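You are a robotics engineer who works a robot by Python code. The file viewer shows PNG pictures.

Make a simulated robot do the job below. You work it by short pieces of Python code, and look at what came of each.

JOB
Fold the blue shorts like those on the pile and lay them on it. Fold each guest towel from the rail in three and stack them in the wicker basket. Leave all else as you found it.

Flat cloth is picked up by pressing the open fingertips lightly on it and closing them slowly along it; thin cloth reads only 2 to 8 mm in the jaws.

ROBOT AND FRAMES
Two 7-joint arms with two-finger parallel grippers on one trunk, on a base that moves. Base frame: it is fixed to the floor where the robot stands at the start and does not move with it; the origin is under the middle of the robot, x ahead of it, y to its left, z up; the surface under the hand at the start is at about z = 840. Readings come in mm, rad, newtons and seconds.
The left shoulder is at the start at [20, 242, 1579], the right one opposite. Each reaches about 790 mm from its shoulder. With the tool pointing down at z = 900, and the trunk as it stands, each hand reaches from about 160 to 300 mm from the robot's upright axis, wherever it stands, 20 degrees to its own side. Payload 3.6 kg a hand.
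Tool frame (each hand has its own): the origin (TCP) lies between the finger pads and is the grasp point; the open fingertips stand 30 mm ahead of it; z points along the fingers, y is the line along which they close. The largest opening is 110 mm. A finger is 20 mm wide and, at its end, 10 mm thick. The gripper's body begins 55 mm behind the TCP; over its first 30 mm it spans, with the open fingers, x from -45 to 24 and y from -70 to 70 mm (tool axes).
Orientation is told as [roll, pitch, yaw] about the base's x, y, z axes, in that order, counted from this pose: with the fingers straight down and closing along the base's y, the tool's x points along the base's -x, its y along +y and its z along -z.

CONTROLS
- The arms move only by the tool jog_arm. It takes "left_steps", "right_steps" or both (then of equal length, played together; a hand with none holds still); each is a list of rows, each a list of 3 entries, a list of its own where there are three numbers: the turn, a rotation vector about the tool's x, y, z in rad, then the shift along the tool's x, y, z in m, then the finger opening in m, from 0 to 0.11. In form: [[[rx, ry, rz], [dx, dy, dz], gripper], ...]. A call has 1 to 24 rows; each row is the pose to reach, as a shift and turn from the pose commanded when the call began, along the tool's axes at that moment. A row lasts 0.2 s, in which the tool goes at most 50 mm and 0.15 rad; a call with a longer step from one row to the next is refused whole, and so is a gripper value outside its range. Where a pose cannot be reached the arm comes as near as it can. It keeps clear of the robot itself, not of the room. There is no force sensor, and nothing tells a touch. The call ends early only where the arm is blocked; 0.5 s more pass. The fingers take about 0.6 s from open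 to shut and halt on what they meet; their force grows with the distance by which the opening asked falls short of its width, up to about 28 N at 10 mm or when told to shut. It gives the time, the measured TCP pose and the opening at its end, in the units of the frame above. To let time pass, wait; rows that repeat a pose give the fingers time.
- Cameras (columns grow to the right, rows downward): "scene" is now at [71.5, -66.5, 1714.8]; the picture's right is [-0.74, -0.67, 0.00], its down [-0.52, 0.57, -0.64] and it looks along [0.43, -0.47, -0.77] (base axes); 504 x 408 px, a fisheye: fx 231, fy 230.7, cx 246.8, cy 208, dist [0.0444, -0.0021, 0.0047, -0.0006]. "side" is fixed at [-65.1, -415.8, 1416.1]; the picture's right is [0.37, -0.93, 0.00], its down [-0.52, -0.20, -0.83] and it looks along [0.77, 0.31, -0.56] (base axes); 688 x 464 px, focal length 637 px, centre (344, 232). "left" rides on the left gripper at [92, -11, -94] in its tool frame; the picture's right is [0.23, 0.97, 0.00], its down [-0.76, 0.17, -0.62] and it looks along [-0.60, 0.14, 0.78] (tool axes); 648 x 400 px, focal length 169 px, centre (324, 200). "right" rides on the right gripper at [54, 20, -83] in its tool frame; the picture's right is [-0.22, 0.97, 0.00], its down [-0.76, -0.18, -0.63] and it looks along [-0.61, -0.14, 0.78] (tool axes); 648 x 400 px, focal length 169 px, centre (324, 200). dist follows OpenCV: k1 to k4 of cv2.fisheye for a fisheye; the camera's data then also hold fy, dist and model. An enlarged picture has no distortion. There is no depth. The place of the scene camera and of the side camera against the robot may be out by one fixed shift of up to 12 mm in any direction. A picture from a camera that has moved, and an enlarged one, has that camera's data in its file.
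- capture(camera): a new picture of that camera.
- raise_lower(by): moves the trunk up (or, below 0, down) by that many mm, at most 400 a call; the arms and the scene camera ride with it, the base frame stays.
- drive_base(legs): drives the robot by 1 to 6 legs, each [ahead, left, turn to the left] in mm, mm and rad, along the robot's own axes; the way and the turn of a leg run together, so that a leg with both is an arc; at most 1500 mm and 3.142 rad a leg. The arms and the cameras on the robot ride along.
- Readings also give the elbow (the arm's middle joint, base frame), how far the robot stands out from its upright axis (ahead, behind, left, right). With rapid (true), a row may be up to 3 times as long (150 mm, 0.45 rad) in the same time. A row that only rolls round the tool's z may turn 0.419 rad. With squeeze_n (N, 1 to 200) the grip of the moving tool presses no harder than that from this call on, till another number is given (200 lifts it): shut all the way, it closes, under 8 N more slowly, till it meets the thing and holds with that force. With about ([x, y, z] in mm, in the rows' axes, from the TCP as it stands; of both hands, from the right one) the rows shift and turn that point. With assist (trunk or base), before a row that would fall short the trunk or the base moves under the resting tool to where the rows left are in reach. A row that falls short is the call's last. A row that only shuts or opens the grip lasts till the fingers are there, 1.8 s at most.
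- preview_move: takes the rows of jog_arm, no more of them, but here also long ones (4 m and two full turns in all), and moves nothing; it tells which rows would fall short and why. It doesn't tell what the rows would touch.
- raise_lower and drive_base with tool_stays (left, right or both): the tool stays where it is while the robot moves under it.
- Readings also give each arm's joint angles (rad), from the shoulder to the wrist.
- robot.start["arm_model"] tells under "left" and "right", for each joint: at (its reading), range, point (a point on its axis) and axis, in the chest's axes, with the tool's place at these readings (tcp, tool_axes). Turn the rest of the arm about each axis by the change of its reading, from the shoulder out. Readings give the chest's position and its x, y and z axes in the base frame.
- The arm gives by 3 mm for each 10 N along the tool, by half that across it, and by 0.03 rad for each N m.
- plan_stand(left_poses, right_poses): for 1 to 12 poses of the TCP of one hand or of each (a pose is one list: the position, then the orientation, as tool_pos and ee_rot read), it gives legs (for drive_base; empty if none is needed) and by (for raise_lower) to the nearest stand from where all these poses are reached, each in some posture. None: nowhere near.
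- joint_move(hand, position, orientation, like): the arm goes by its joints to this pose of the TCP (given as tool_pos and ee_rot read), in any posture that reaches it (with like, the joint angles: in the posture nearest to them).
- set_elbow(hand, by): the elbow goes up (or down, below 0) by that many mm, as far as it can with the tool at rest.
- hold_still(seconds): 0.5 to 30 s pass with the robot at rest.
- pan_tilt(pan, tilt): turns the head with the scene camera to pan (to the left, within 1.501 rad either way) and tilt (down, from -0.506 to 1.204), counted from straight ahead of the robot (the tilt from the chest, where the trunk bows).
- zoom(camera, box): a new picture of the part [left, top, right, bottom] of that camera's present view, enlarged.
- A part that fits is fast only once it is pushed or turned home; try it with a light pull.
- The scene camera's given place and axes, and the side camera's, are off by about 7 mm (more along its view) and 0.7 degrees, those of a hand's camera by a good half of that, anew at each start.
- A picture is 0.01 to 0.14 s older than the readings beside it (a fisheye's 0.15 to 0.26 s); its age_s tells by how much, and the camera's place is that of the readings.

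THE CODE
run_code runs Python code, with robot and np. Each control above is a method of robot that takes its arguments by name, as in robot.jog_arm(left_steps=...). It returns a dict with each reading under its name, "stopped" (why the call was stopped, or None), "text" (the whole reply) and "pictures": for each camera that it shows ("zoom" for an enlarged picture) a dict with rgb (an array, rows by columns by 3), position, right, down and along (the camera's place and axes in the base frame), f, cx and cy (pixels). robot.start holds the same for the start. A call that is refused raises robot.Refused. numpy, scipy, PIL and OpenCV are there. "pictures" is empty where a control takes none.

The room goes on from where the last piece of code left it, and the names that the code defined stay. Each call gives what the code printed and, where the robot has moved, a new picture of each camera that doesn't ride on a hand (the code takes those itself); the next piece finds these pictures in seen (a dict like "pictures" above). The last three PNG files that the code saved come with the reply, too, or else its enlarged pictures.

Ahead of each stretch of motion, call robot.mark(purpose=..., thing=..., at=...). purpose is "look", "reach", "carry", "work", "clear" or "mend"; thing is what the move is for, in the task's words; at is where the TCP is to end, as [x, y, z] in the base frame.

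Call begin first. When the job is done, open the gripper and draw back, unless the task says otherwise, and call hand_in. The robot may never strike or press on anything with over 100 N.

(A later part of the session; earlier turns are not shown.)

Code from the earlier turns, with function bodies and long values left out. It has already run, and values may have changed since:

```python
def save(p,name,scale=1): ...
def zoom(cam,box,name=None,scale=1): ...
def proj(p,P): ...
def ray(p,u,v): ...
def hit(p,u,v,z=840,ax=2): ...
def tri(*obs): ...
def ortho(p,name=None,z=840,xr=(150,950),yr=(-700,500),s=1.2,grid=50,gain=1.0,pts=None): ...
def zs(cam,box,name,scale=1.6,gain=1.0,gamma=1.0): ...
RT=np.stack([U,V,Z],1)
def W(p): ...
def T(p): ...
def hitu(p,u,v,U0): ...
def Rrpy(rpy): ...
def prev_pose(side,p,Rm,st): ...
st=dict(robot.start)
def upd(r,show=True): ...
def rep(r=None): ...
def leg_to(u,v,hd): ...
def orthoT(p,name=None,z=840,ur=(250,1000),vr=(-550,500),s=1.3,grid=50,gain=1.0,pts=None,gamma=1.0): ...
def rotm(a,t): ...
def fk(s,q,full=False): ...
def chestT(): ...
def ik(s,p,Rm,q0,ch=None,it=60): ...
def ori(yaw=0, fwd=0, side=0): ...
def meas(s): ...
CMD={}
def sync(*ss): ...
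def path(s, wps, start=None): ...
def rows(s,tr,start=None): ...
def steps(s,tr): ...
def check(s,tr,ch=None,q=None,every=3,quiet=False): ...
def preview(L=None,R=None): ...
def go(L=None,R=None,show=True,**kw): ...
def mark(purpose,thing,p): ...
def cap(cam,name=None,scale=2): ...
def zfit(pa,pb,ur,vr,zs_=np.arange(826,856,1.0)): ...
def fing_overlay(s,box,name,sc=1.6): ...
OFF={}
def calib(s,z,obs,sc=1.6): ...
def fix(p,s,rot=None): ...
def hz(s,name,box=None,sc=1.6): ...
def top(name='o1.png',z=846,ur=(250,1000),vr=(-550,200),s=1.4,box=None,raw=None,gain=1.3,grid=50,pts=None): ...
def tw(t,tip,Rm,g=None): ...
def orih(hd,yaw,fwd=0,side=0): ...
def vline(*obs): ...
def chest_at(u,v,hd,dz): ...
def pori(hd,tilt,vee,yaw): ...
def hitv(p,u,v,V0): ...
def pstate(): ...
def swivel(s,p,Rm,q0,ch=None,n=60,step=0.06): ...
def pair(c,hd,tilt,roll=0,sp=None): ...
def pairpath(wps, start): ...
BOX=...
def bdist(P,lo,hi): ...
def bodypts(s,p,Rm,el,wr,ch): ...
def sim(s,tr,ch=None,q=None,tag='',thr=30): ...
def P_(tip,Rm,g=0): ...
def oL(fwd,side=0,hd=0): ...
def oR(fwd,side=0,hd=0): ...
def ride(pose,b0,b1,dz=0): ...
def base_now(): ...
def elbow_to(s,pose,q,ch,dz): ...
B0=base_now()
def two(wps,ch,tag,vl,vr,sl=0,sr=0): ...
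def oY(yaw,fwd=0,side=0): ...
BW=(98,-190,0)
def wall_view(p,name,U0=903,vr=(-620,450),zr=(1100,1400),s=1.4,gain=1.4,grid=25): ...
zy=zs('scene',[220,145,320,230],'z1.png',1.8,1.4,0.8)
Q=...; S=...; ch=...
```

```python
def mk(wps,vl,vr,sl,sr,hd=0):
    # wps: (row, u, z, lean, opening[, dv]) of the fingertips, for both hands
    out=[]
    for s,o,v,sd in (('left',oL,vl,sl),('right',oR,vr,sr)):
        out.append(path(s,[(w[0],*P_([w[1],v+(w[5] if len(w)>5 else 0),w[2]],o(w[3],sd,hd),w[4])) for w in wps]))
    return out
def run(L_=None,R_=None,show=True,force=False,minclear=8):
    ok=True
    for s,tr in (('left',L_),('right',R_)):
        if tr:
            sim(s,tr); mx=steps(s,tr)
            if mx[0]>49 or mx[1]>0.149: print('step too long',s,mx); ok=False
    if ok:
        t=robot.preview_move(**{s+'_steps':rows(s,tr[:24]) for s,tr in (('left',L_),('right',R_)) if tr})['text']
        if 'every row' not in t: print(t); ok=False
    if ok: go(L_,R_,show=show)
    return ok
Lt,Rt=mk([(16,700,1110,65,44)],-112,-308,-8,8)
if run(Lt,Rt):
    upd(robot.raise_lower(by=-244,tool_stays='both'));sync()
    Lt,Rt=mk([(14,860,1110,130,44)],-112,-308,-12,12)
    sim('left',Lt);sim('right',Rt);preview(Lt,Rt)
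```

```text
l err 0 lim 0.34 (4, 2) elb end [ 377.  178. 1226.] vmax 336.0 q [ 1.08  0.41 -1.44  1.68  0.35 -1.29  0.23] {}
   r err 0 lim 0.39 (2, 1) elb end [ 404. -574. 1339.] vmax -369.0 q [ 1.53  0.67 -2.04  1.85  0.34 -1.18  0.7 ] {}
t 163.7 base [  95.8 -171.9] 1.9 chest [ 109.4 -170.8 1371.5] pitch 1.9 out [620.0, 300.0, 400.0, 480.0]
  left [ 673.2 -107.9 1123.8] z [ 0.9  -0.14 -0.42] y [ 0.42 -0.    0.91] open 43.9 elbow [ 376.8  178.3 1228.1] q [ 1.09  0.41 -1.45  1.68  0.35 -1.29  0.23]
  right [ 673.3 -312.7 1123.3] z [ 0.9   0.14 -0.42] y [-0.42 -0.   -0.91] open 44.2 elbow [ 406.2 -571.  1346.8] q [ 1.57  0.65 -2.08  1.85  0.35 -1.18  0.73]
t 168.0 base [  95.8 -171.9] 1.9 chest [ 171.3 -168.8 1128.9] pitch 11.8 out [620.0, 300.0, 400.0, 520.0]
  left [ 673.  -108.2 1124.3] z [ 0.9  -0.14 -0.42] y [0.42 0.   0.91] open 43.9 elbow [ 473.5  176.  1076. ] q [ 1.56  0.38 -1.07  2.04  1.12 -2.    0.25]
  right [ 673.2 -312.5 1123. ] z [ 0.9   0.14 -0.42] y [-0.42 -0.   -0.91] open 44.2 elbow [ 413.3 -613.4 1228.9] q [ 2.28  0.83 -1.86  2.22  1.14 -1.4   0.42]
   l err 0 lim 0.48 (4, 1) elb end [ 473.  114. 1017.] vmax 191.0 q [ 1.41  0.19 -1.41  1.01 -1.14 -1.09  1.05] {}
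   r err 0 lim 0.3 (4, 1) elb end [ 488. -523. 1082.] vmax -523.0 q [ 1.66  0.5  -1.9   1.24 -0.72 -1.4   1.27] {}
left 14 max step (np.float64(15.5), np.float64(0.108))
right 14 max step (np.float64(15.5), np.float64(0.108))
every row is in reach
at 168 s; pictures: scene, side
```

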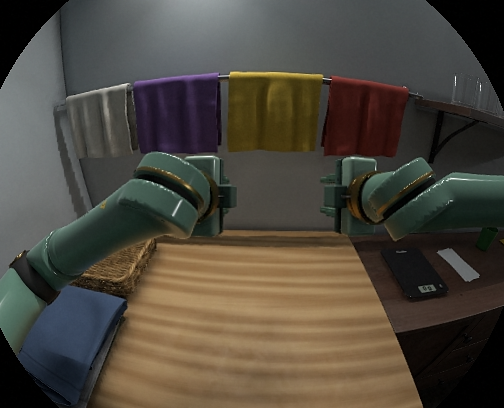

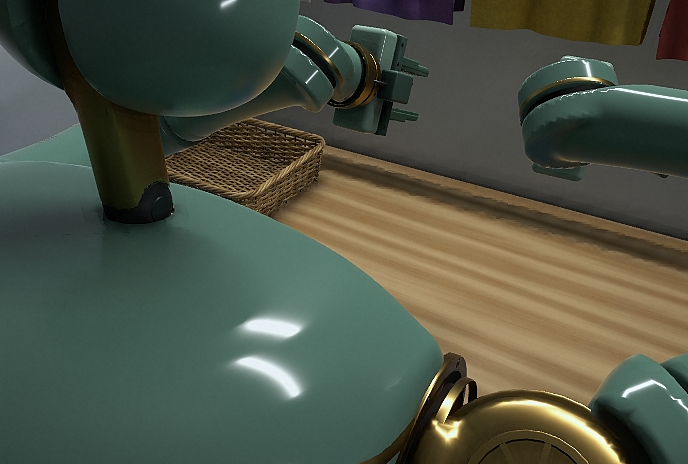

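```python
def hcap(s): return fix(cap(s),s)
hl0,hr0=hcap('left'),hcap('right')
Lt,Rt=mk([(14,872,1108,130,44)],-112,-308,-12,12)
run(Lt,Rt)
def hzoom(s,box,name,sc=1.6,gain=1.5,gamma=0.7): return fix(zs(s,box,name,sc,gain,gamma),s)
hl1,hr1=hcap('left'),hcap('right');save(hl1,'l.png',2);save(hr1,'r.png',2)
```

```text
l err 0 lim 0.48 (4, 1) elb end [ 475.  100. 1019.] vmax 190.0 q [ 1.42  0.14 -1.41  0.9  -1.19 -1.08  1.12] {}
   r err 0 lim 0.3 (4, 1) elb end [ 491. -513. 1078.] vmax -513.0 q [ 1.65  0.46 -1.89  1.16 -0.74 -1.37  1.31] {}
t 172.1 base [  95.8 -171.9] 1.9 chest [ 171.7 -168.9 1127.6] pitch 11.9 out [800.0, 300.0, 330.0, 430.0]
  left [ 848.6 -105.4 1088.5] z [ 0.75 -0.21  0.62] y [-0.64 -0.    0.77] open 43.9 elbow [ 475.   104.5 1018.7] q [ 1.42  0.16 -1.42  0.93 -1.17 -1.07  1.1 ]
  right [ 848.3 -313.8 1089. ] z [0.75 0.21 0.63] y [ 0.64 -0.   -0.76] open 44.2 elbow [ 491.  -514.5 1078.9] q [ 1.66  0.46 -1.9   1.18 -0.73 -1.38  1.3 ]
at 172 s; pictures: scene, side, l.png, r.png
```

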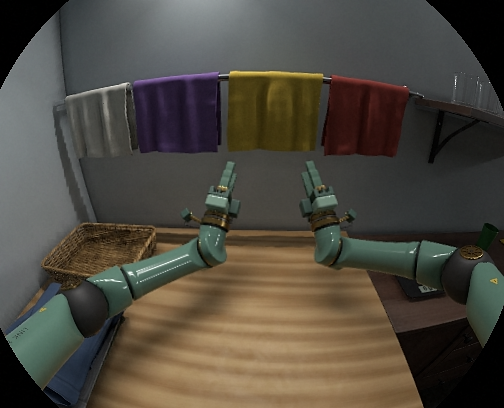

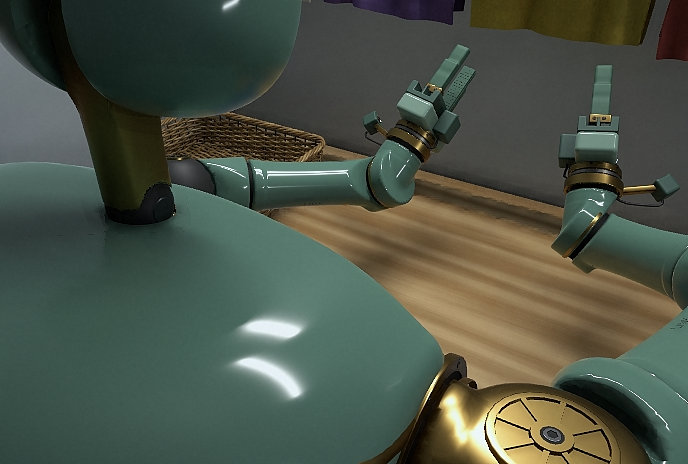

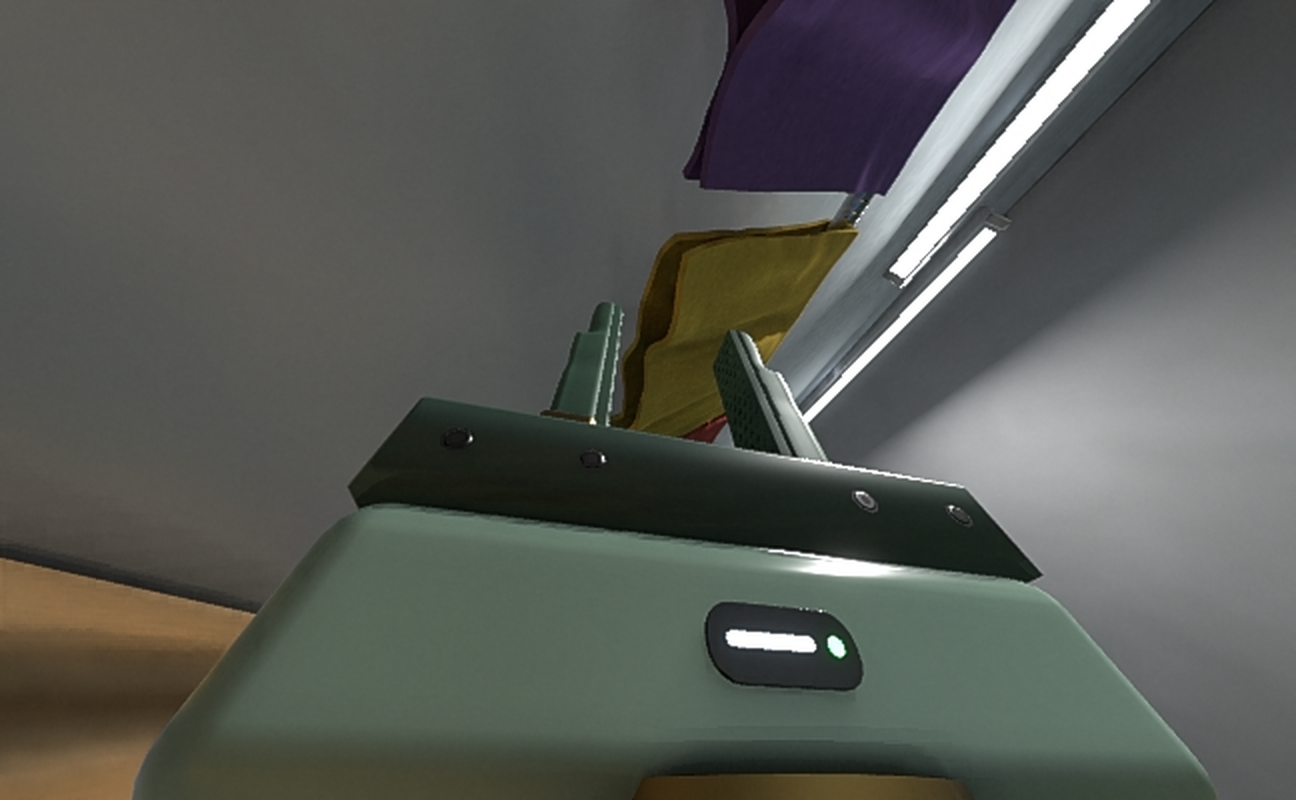

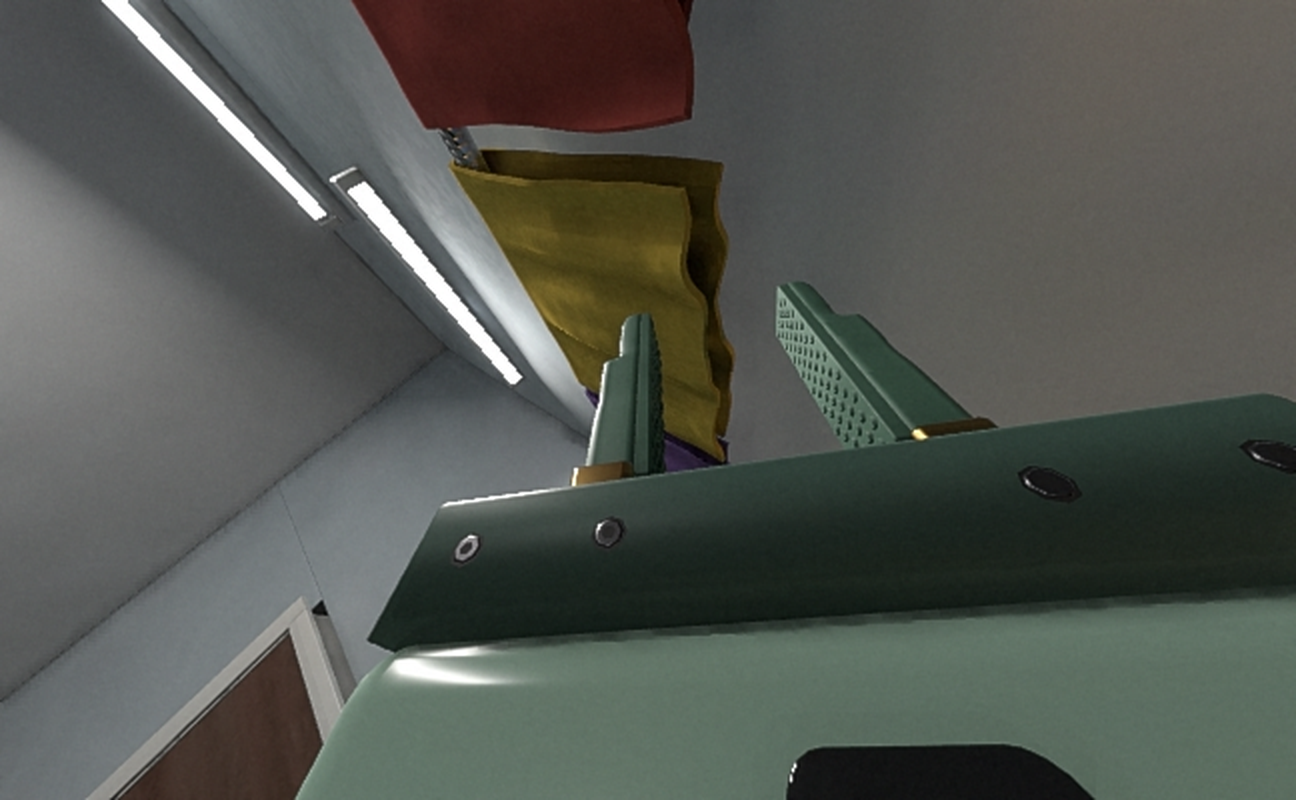

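```python
rep()
print(BOX)
```

```text
t 172.1 base [  95.8 -171.9] 1.9 chest [ 171.7 -168.9 1127.6] pitch 11.9 out [800.0, 300.0, 330.0, 430.0]
  left [ 848.6 -105.4 1088.5] z [ 0.75 -0.21  0.62] y [-0.64 -0.    0.77] open 43.9 elbow [ 475.   104.5 1018.7] q [ 1.42  0.16 -1.42  0.93 -1.17 -1.07  1.1 ]
  right [ 848.3 -313.8 1089. ] z [0.75 0.21 0.63] y [ 0.64 -0.   -0.76] open 44.2 elbow [ 491.  -514.5 1078.9] q [ 1.66  0.46 -1.9   1.18 -0.73 -1.38  1.3 ]
{'wall': ([-900, 478, 0], [1100, 600, 2500]), 'frame': ([130, 428, 0], [197, 500, 2200]), 'door': ([-800, 440, 0], [130, 500, 2200]), 'handle': ([-60, 382, 1000], [80, 445, 1035]), 'table': ([305, -494, 815], [976, 472, 840]), 'pile': ([312, 118, 840], [615, 425, 905]), 'back': ([982, -1500, 0], [1100, 600, 2500]), 'rail': ([903, -640, 1320], [930, 470, 1348]), 'bn': ([630, 130, 840], [646, 450, 927]), 'bf': ([860, 130, 840], [877, 450, 927]), 'bl': ([630, 436, 840], [877, 452, 927]), 'br': ([630, 128, 840], [877, 146, 927]), 'shelf': ([770, -1500, 1290], [985, -640, 1340]), 'sideboard': ([545, -1500, 0], [985, -503, 850])}
at 172 s; pictures: none, as the robot has not moved
```

```python
print(OFF)
hl1=hcap('left');hr1=hcap('right')
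save(hl1,'a.png',2);save(hr1,'b.png',2)
sc=cap('scene','c.png',2)
```

```text
{'left': array([-6.8137653 , -1.19352349,  3.0625996 ]), 'right': array([-1.10617513, -3.35224033,  0.61308586])}
at 172 s; pictures: a.png, b.png, c.png
```

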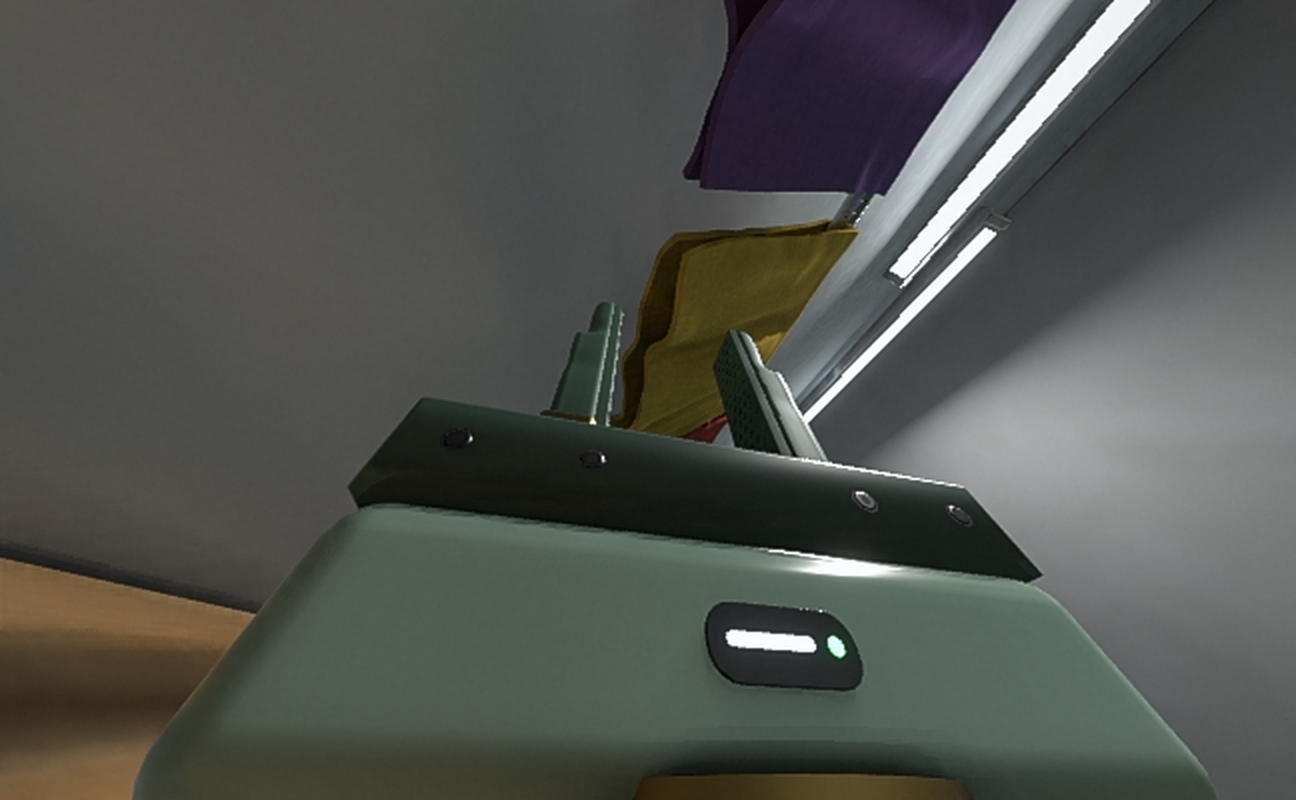

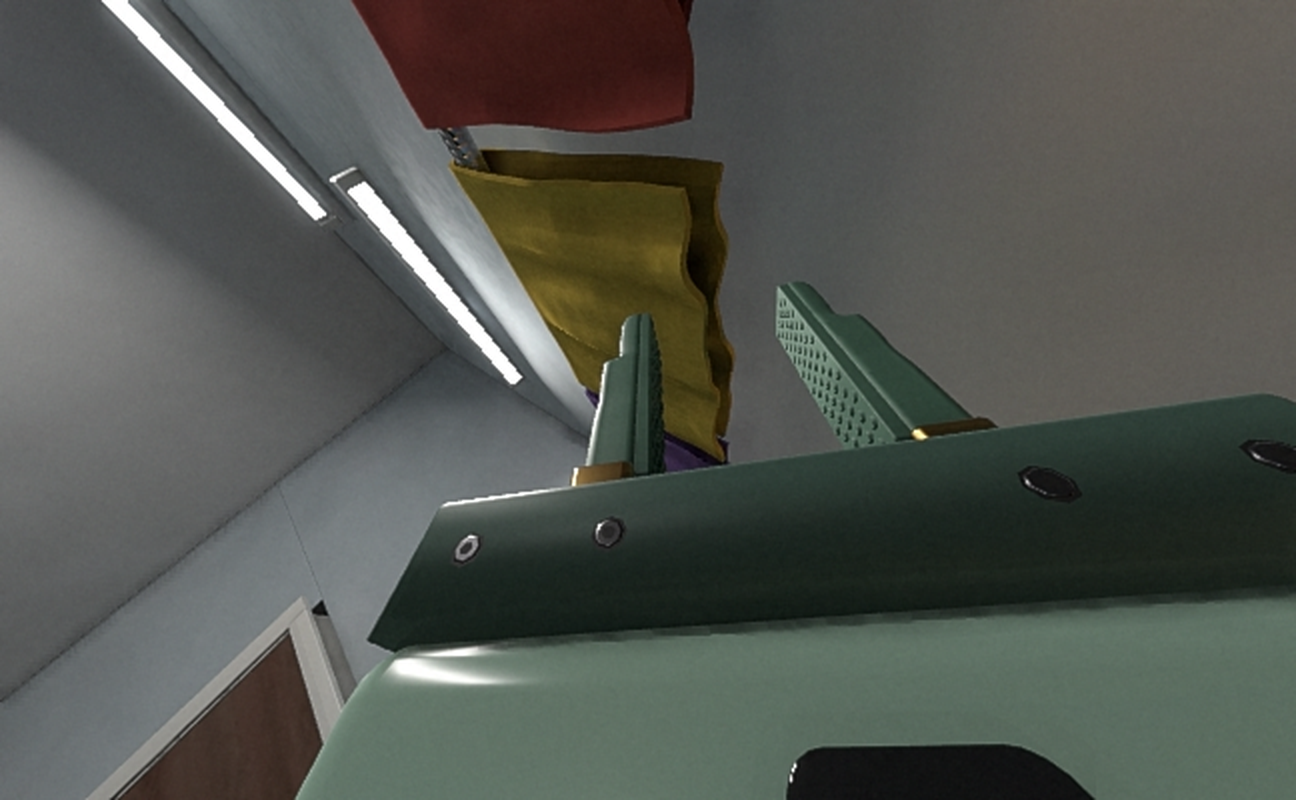

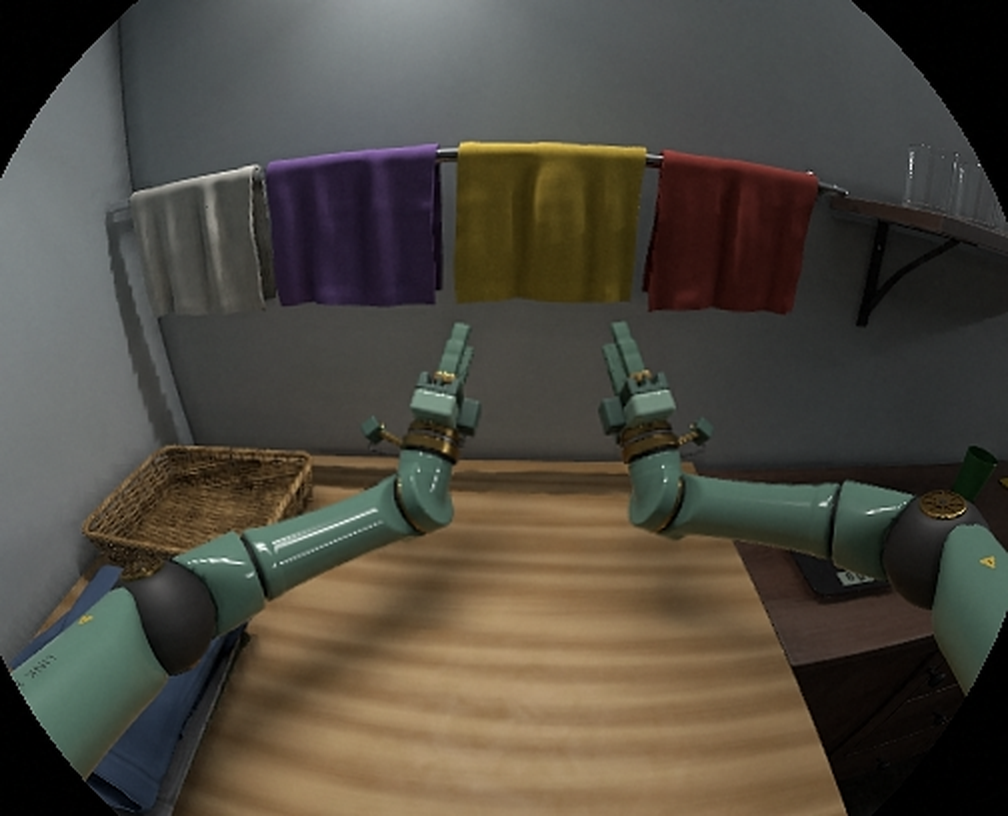

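```python
zl=hzoom('left',[290,95,440,235],'a.png',1.6,1.8,0.7)
zr=hzoom('right',[260,60,410,245],'b.png',1.6,1.8,0.7)
zy=zs('scene',[215,60,335,200],'c.png',1.8,1.5,0.8)
print(zl['rgb'].shape,zr['rgb'].shape,zy['rgb'].shape)
```

```text
(400, 648, 3) (400, 648, 3) (504, 504, 3)
at 172 s; pictures: a.png, b.png, c.png
```

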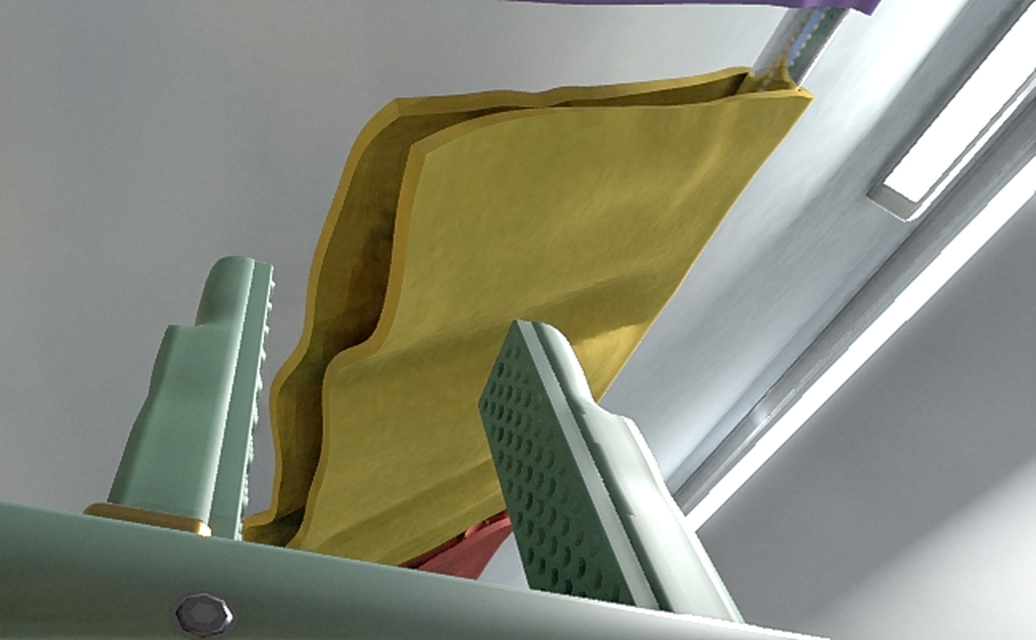

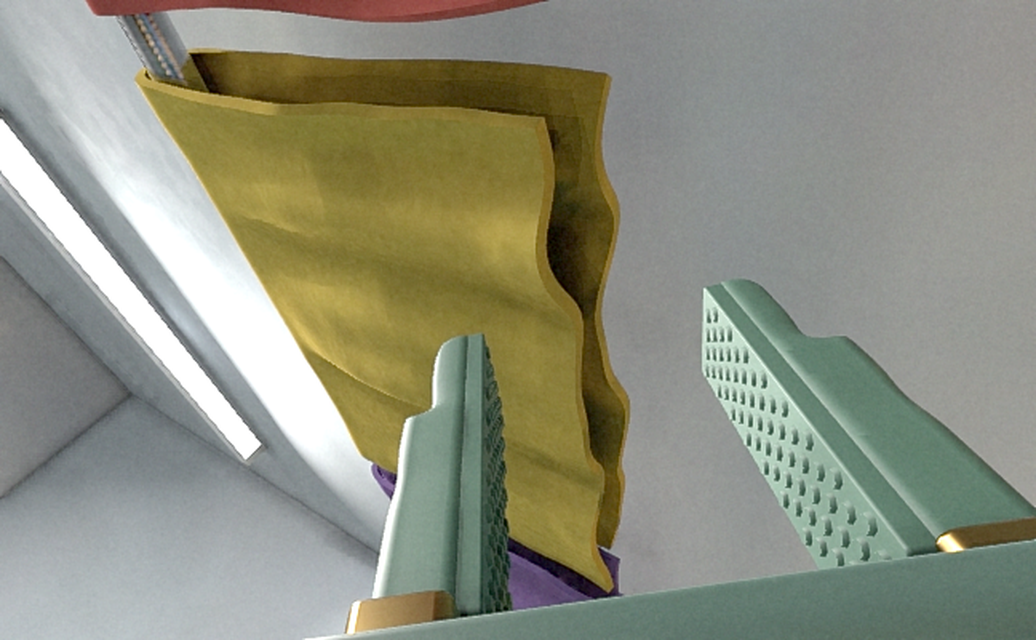

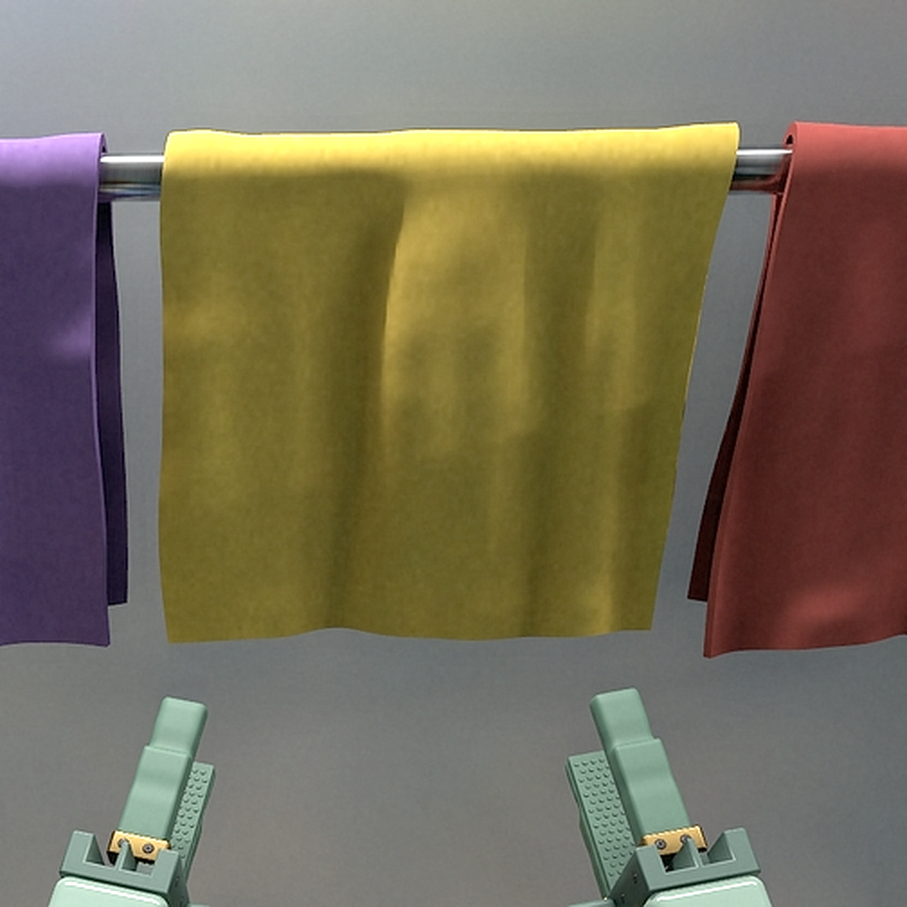

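```python
def tt(*obs):
    X,e=tri(*obs);return T(X),e
k=1.6;m=1.8
print('FL L+R',tt((zl,418/k,150/k),(zr,612/k,590/k)))
print('FL L+S',tt((zl,418/k,150/k),(zy,168/m,642/m)))
print('FL all',tt((zl,418/k,150/k),(zr,612/k,590/k),(zy,168/m,642/m)))
print('BL L+R',tt((zl,395/k,105/k),(zr,610/k,548/k)))
print('FR R+S',tt((zr,541/k,120/k),(zy,651/m,630/m)))
for V0 in (-92,-97): print(V0,'FL',hitv(zl,418/k,150/k,V0),'BL',hitv(zl,395/k,105/k,V0))
for V0 in (-318,-325): print(V0,'FR',hitv(zr,541/k,120/k,V0),'BR',hitv(zr,606/k,76/k,V0))
# fingertips: upper finger tip in the scene picture
for s,px in (('left',(186,699)),('right',(613,692))):
    p,Rm=meas(s);g=st[s+'_opening']
    for sg in (1,-1):
        tip=p+Rm@[0,sg*(g/2+5),30];print(s,sg,tip.round(),'scene px',(proj(zy,W(tip))*m).round(),'hand px',(proj(zl if s=='left' else zr,W(tip))*k).round())
print('cams',T(zl['position']),T(zr['position']),T(zy['position']))
```

```text
FL L+R (array([ 912. , -102.1, 1140.7]), [4.1, 4.1])
FL L+S (array([ 904.3,  -95.6, 1139.2]), [2.9, 2.9])
FL all (array([ 911.5,  -97.4, 1139.8]), [5.4, 5.4, 5.1])
BL L+R (array([ 933.6, -104.8, 1153.6]), [3.5, 3.5])
FR R+S (array([ 918.2, -329.6, 1147.3]), [3.9, 3.9])
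-92 FL [ 896.   -92.  1127.9] BL [ 911.6  -92.  1134.9]
-97 FL [ 902.7  -97.  1136. ] BL [ 919.5  -97.  1143.4]
-318 FR [ 950.8 -318.  1174.1] BR [ 983.8 -318.  1170.3]
-325 FR [ 935.2 -325.  1162.5] BR [ 965.1 -325.  1159. ]
left 1 [ 854. -112. 1128.] scene px [198. 700.] hand px [524. 365.]
left -1 [ 888. -112. 1087.] scene px [207. 761.] hand px [246. 304.]
right 1 [ 888. -308. 1087.] scene px [609. 765.] hand px [726. 331.]
right -1 [ 853. -307. 1129.] scene px [637. 704.] hand px [471. 381.]
cams [ 800.5  -21.6 1014.9] [ 787.3 -391.3 1052.2] [ 311.8 -163.5 1297.3]
at 172 s; pictures: none, as the robot has not moved
```

```python
print('FL',tt((zl,418/k,150/k),(zy,(168+12)/m,(642+1)/m)))
print('FR',tt((zr,541/k,120/k),(zy,(651+24)/m,(630+8)/m)))
for V0 in (-100,-104): print(V0,'FL',hitv(zl,418/k,150/k,V0),'BL',hitv(zl,395/k,105/k,V0))
for V0 in (-333,-337,-341): print(V0,'FR',hitv(zr,541/k,120/k,V0),'BR',hitv(zr,606/k,76/k,V0))
# hem lines at z
for nm,p,pts,z in (('LF',zl,[(418,150),(405,210),(398,260),(385,320),(370,348),(330,368),(322,450),(298,535)],1141),('LB',zl,[(395,105),(358,145),(330,220),(312,290),(303,350),(277,385),(275,510)],1153),
   ('RF',zr,[(541,120),(549,170),(541,240),(552,280),(578,315),(580,420),(598,465),(598,530),(612,590)],1144),('RB',zr,[(606,76),(600,150),(617,210),(598,310),(604,365),(627,410),(620,500),(610,548)],1152)):
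    print(nm,[tuple(T(hit(p,a/k,b/k,z)).round()[:2].astype(int)) for a,b in pts])
```

```text
FL (array([ 905.7,  -98.9, 1139.7]), [0.3, 0.3])
FR (array([ 909.9, -336.2, 1143.6]), [0.2, 0.2])
-100 FL [ 906.8 -100.  1140.8] BL [ 924.2 -100.  1148.6]
-104 FL [ 912.2 -104.  1147.2] BL [ 930.5 -104.  1155.4]
-333 FR [ 917.4 -333.  1149.2] BR [ 943.6 -333.  1146.1]
-337 FR [ 908.4 -337.  1142.6] BR [ 932.9 -337.  1139.7]
-341 FR [ 899.5 -341.  1135.9] BR [ 922.2 -341.  1133.3]
LF [(np.int64(907), np.int64(-100)), (np.int64(905), np.int64(-114)), (np.int64(902), np.int64(-125)), (np.int64(900), np.int64(-142)), (np.int64(901), np.int64(-153)), (np.int64(913), np.int64(-170)), (np.int64(906), np.int64(-200)), (np.int64(904), np.int64(-244))]
LB [(np.int64(928), np.int64(-103)), (np.int64(937), np.int64(-118)), (np.int64(940), np.int64(-142)), (np.int64(940), np.int64(-166)), (np.int64(937), np.int64(-189)), (np.int64(945), np.int64(-212)), (np.int64(929), np.int64(-268))]
RF [(np.int64(910), np.int64(-336)), (np.int64(911), np.int64(-324)), (np.int64(904), np.int64(-309)), (np.int64(906), np.int64(-296)), (np.int64(917), np.int64(-276)), (np.int64(912), np.int64(-233)), (np.int64(921), np.int64(-198)), (np.int64(916), np.int64(-154)), (np.int64(924), np.int64(-82))]
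RB [(np.int64(953), np.int64(-329)), (np.int64(948), np.int64(-312)), (np.int64(957), np.int64(-289)), (np.int64(941), np.int64(-260)), (np.int64(943), np.int64(-232)), (np.int64(960), np.int64(-192)), (np.int64(950), np.int64(-133)), (np.int64(937), np.int64(-103))]
at 172 s; pictures: none, as the robot has not moved
```

```python
L=path('left',[tw(3,[897,-113,1130],oL(131,-12),44),tw(7,[904,-113,1171],oL(133,-12),44)])
R=path('right',[tw(3,[901,-321,1132],oR(131,12),44),tw(7,[908,-322,1174],oR(133,12),44)])
mark('reach','yellow guest towel',L[-1][0])
if run(L,R):
    zl=hzoom('left',[260,95,410,235],'a.png',1.6,1.8,0.7)
    zr=hzoom('right',[270,60,420,245],'b.png',1.6,1.8,0.7)
    zy=zs('scene',[215,60,335,200],'c.png',1.8,1.5,0.8)
```

```text
l err 0 lim 0.41 (2, 7) elb end [ 489.   59. 1062.] vmax 92.0 q [ 1.57  0.01 -1.45  0.6  -1.25 -1.02  1.3 ] {}
   r err 0 lim 0.65 (3, 5) elb end [ 501. -492. 1107.] vmax -492.0 q [ 1.75  0.39 -1.92  0.95 -0.79 -1.25  1.42] {}
t 173.9 base [  95.8 -171.9] 1.9 chest [ 171.7 -169.  1127.6] pitch 11.9 out [830.0, 300.0, 300.0, 410.0]
  left [ 882.  -106.7 1150.2] z [ 0.72 -0.21  0.66] y [-0.68 -0.    0.73] open 43.9 elbow [ 488.5   62.1 1059.9] q [ 1.56  0.02 -1.44  0.63 -1.25 -1.01  1.27]
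  right [ 885.6 -327.6 1154. ] z [0.72 0.21 0.67] y [ 0.68  0.   -0.73] open 44.2 elbow [ 501.  -494.5 1104.9] q [ 1.74  0.4  -1.89  0.96 -0.81 -1.24  1.4 ]
at 175 s; pictures: scene, side, a.png, b.png, c.png
```

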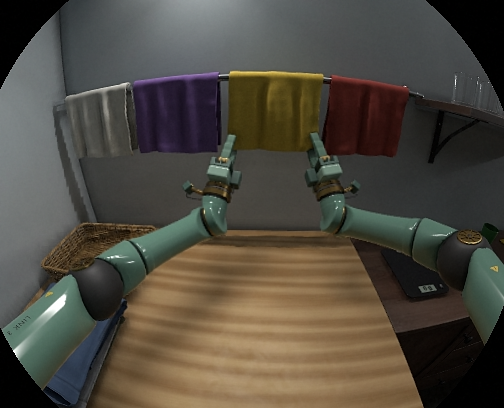

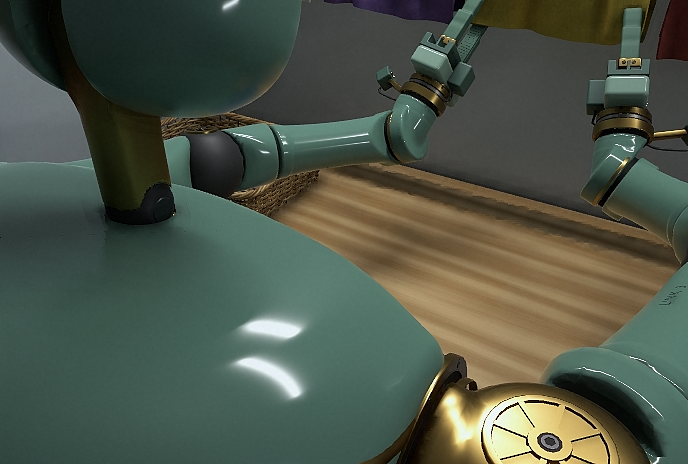

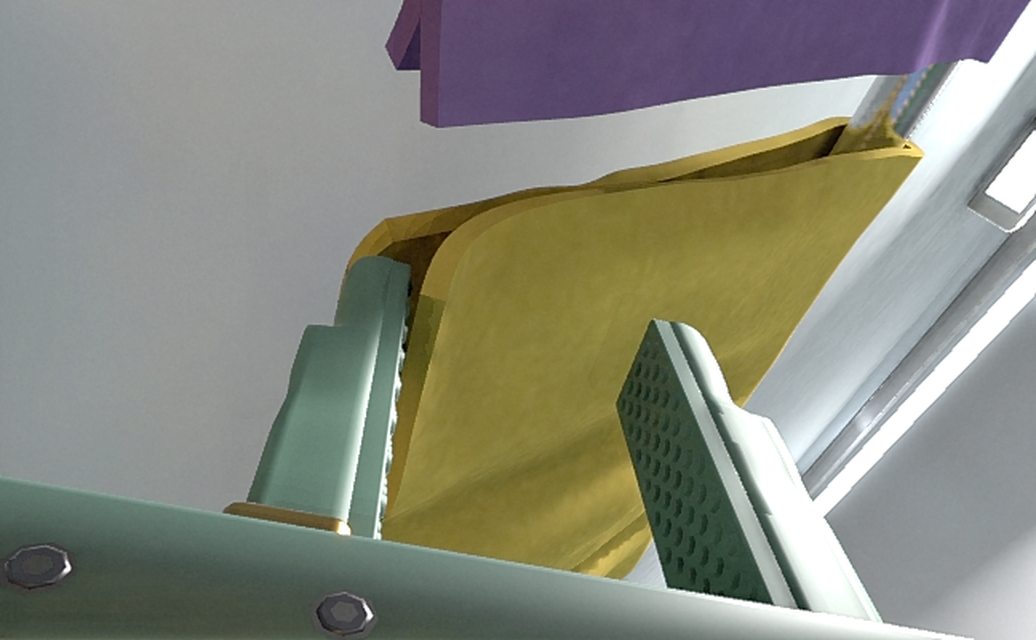

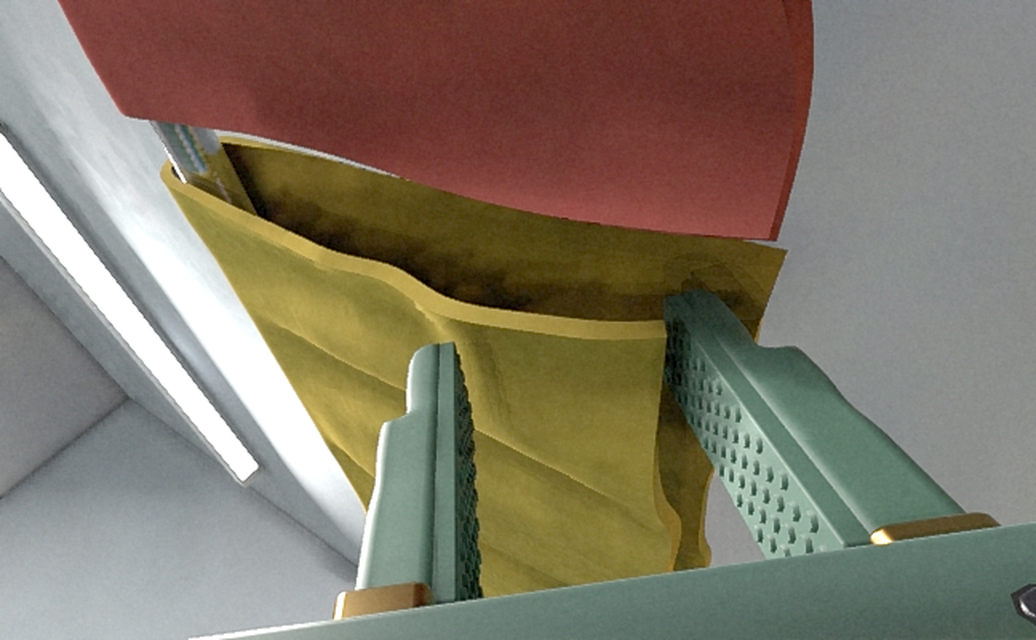

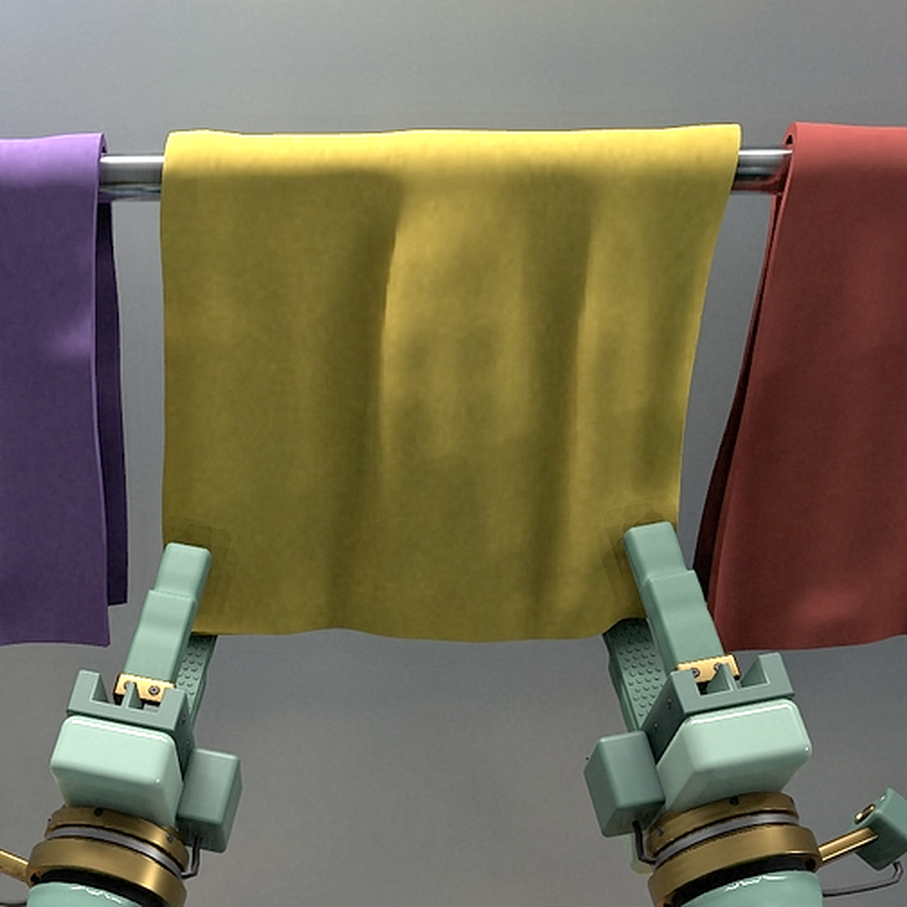

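```python
def intool(s,p,px,py,ax,val):
    P0,Rm=meas(s);o,d=ray(p,px,py);o=Rm.T@(RT.T@o-P0);d=Rm.T@(RT.T@d)
    return (o+d*(val-o[ax])/d[ax]).round(1)
for px in [(668,325),(668,345),(668,370),(662,400)]: print('R',px,intool('right',zr,px[0]/k,px[1]/k,1,21),intool('right',zr,px[0]/k,px[1]/k,0,12))
print('R pad tip',intool('right',zr,668/k,297/k,1,22),intool('right',zr,667/k,378/k,1,22))
for px in [(420,297),(445,300),(410,380)]: print('L',px,intool('left',zl,px[0]/k,px[1]/k,0,13),intool('left',zl,px[0]/k,px[1]/k,0,0))
print('L pad tip',intool('left',zl,410/k,264/k,0,10))
print('scene L',intool('left',zy,(205+12)/m,636/m,1,-22),'R',intool('right',zy,(625+24)/m,(620+8)/m,1,22))
```

```text
R (668, 325) [ 8.2 21.  21.7] [12.  18.9 14.4]
R (668, 345) [ 3.9 21.  21.5] [12.  16.8  6.9]
R (668, 370) [-1.7 21.  21.2] [12.  14.4 -1.5]
R (662, 400) [-11.6  21.   25.3] [ 12.   11.1 -10. ]
R pad tip [12.4 22.  25.5] [-6.1 22.  25.3]
L (420, 297) [ 13.  -21.8   8.1] [  0.  -20.6  35.7]
L (445, 300) [ 13.  -17.9   8.9] [  0.  -15.8  36.8]
L (410, 380) [ 13.  -21.8 -16. ] [ -0.  -20.7   5.5]
L pad tip [ 10.  -23.8  26.3]
scene L [ -7.1 -22.   15.1] R [-1.1 22.  15. ]
at 175 s; pictures: none, as the robot has not moved
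```

```python
L=path('left',[tw(2,[909,-113,1169],oL(133,-12),44),tw(7,[920,-113,1163],oL(133,-12),0),tw(8,[920,-113,1163.3],oL(133,-12),0)])
R=path('right',[tw(2,[918,-321,1170],oR(133,12),44),tw(7,[928,-321,1165],oR(133,12),0),tw(8,[928,-321,1165.3],oR(133,12),0)])
mark('reach','yellow guest towel',L[-1][0])
if run(L,R):
    zl=hzoom('left',[260,95,410,235],'a.png',1.6,1.8,0.7)
    zr=hzoom('right',[250,60,400,245],'b.png',1.6,1.8,0.7)
    zy=zs('scene',[215,60,335,200],'c.png',1.8,1.5,0.8)
```

```text
l err 5 lim 0.16 (4, 5) elb end [4.820e+02 1.000e+00 1.069e+03] vmax 53.0 q [ 1.59 -0.18 -1.53  0.19 -1.35 -1.04  1.59] {}
   r err 0 lim 0.66 (3, 7) elb end [ 507. -461. 1093.] vmax -461.0 q [ 1.71  0.29 -1.91  0.72 -0.87 -1.2   1.53] {}
left hand would fall short: row 7, 8 (row 7: the arm is stretched; short by 3.0 mm and 0.0 rad; the last pose is in reach with the trunk moved by -100.0 mm; with assist the robot looks for a place from which the rows are in reach)
at 175 s; pictures: scene, side
```

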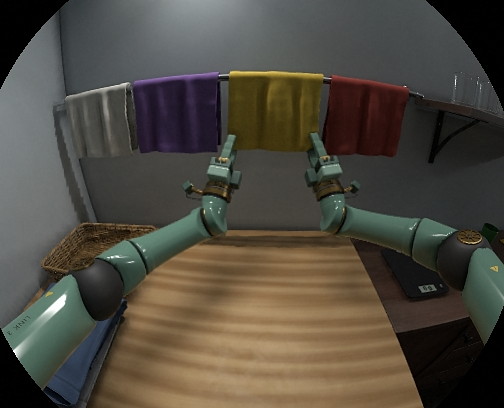

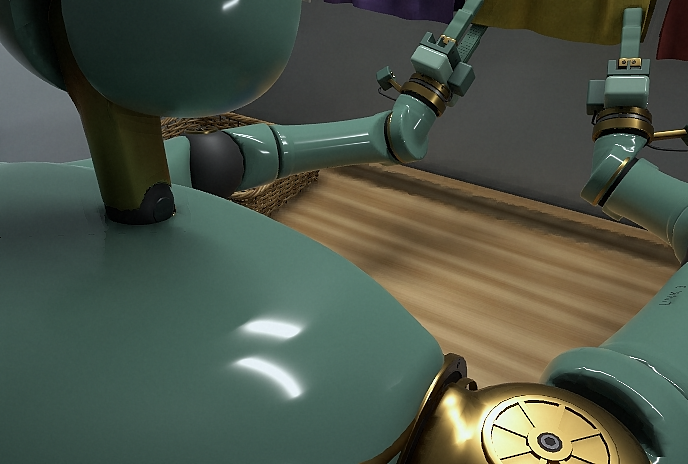

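```python
L=path('left',[tw(2,[909,-113,1169.5],oL(131,-12),44),tw(7,[918,-113,1163],oL(127,-12),0),tw(8,[918,-113,1163.3],oL(127,-12),0)])
R=path('right',[tw(2,[918,-321,1170.5],oR(131,12),44),tw(7,[927,-321,1165],oR(127,12),0),tw(8,[927,-321,1165.3],oR(127,12),0)])
mark('reach','yellow guest towel',L[-1][0])
if run(L,R):
    zl=hzoom('left',[260,95,410,235],'a.png',1.6,1.8,0.7)
    zr=hzoom('right',[250,60,400,245],'b.png',1.6,1.8,0.7)
    zy=zs('scene',[215,60,335,200],'c.png',1.8,1.5,0.8)
```

```text
l err 0 lim 0.41 (2, 1) elb end [ 490.   63. 1065.] vmax 63.0 q [ 1.57  0.02 -1.43  0.63 -1.2  -0.9   1.2 ] {}
   r err 0 lim 0.66 (3, 7) elb end [ 503. -488. 1110.] vmax -486.0 q [ 1.76  0.38 -1.91  0.92 -0.78 -1.11  1.37] {}
t 177.0 base [  95.8 -171.9] 1.9 chest [ 172.  -168.9 1127.2] pitch 11.9 out [830.0, 300.0, 300.0, 400.0]
  left [ 893.9 -107.1 1144.6] z [ 0.78 -0.2   0.59] y [-0.6 -0.   0.8] open 2.9 elbow [ 489.1   65.1 1063. ] q [ 1.57  0.03 -1.42  0.65 -1.2  -0.9   1.18]
  right [ 903.  -326.8 1147.4] z [0.78 0.21 0.59] y [ 0.6  0.  -0.8] open 8.7 elbow [ 503.1 -488.  1114.1] q [ 1.78  0.38 -1.94  0.93 -0.74 -1.13  1.38]
at 177 s; pictures: scene, side, a.png, b.png, c.png
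```

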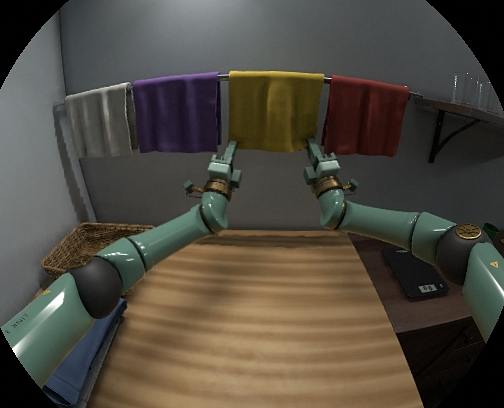

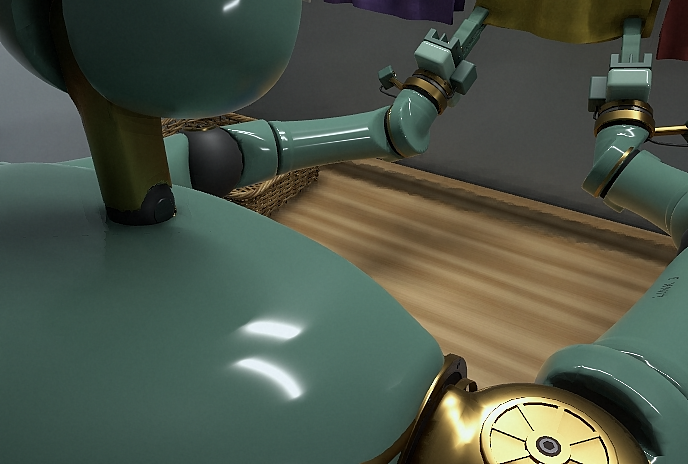

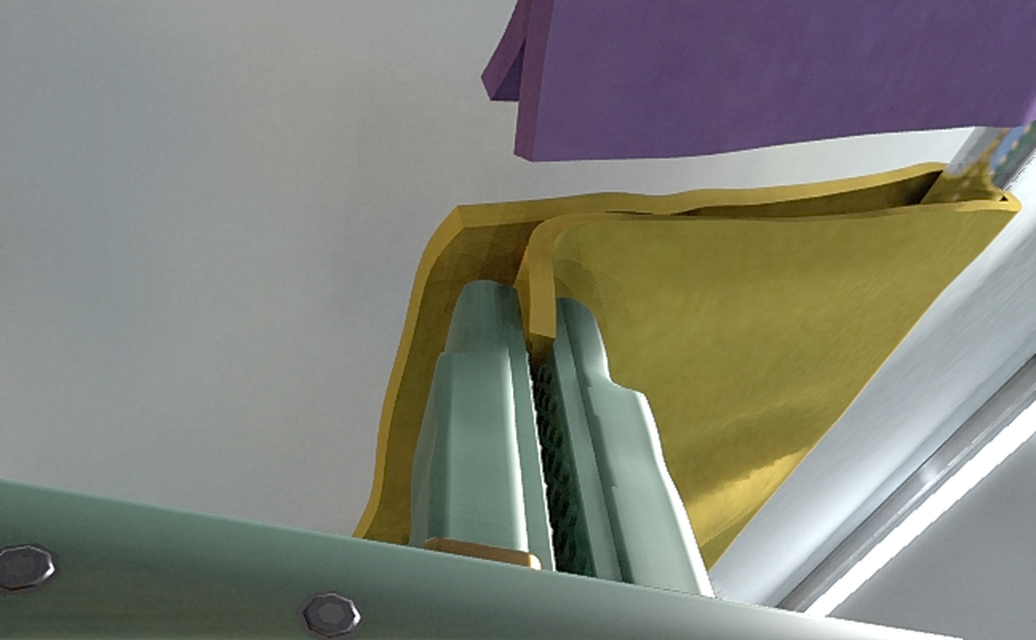

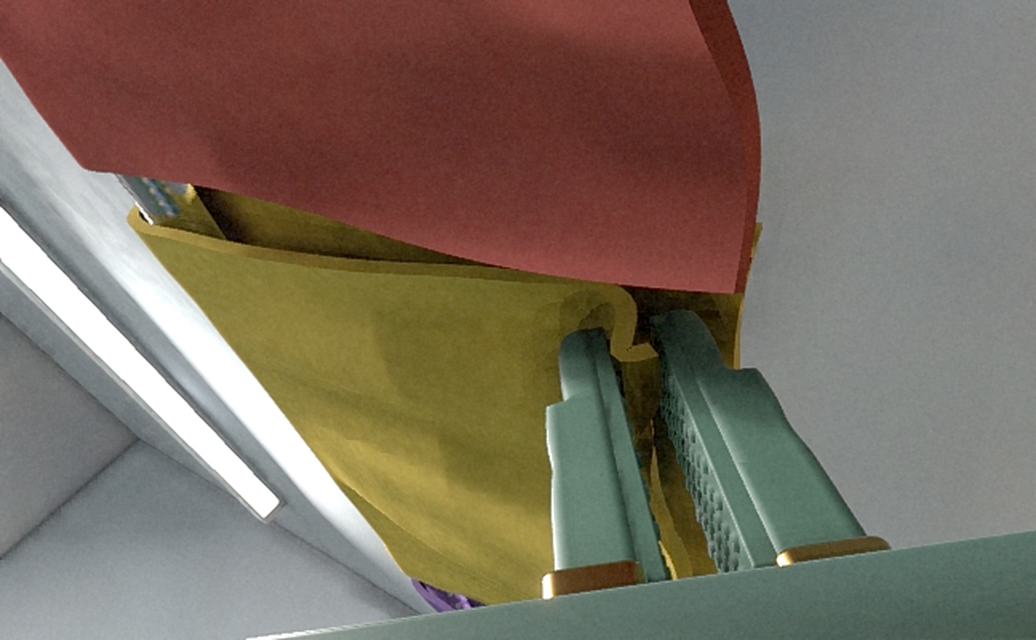

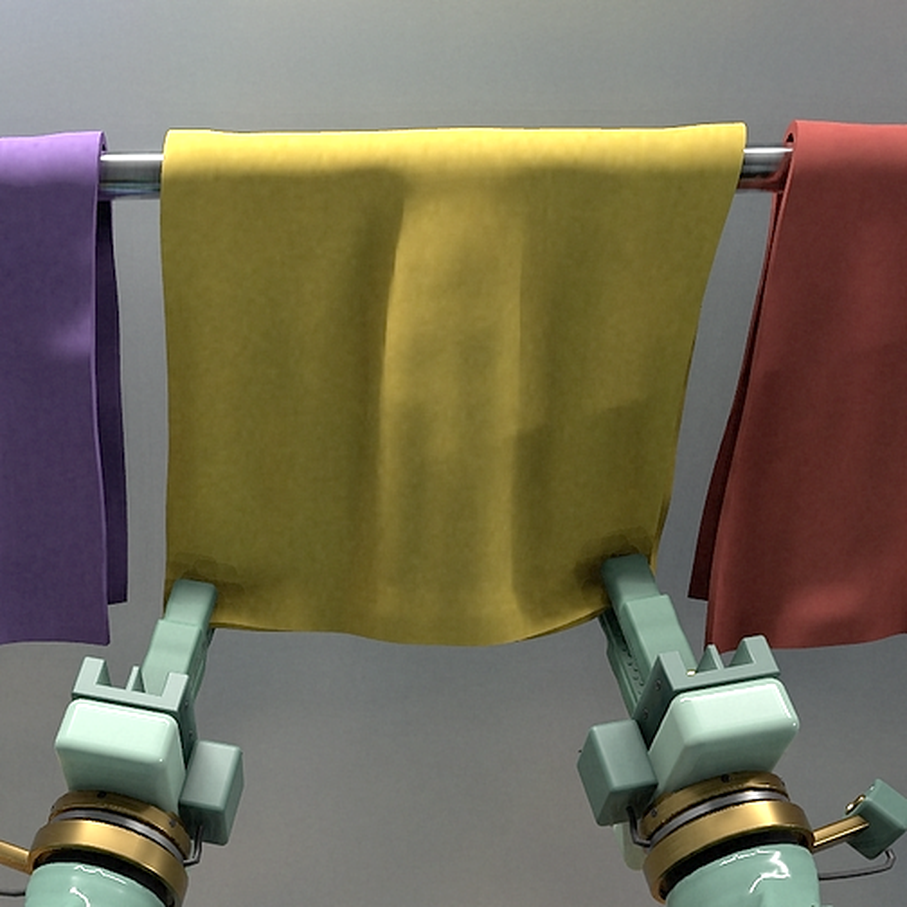

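```python
zr2=hzoom('right',[310,125,390,205],'b.png',1.8,2.0,0.65)
z3=zs('side',[590,0,688,80],'c.png',1.5,1.6,0.7)
print(robot.capture(camera='right')['text'][:700])
```

```text
taken
at 177 s; pictures: b.png, c.png
```

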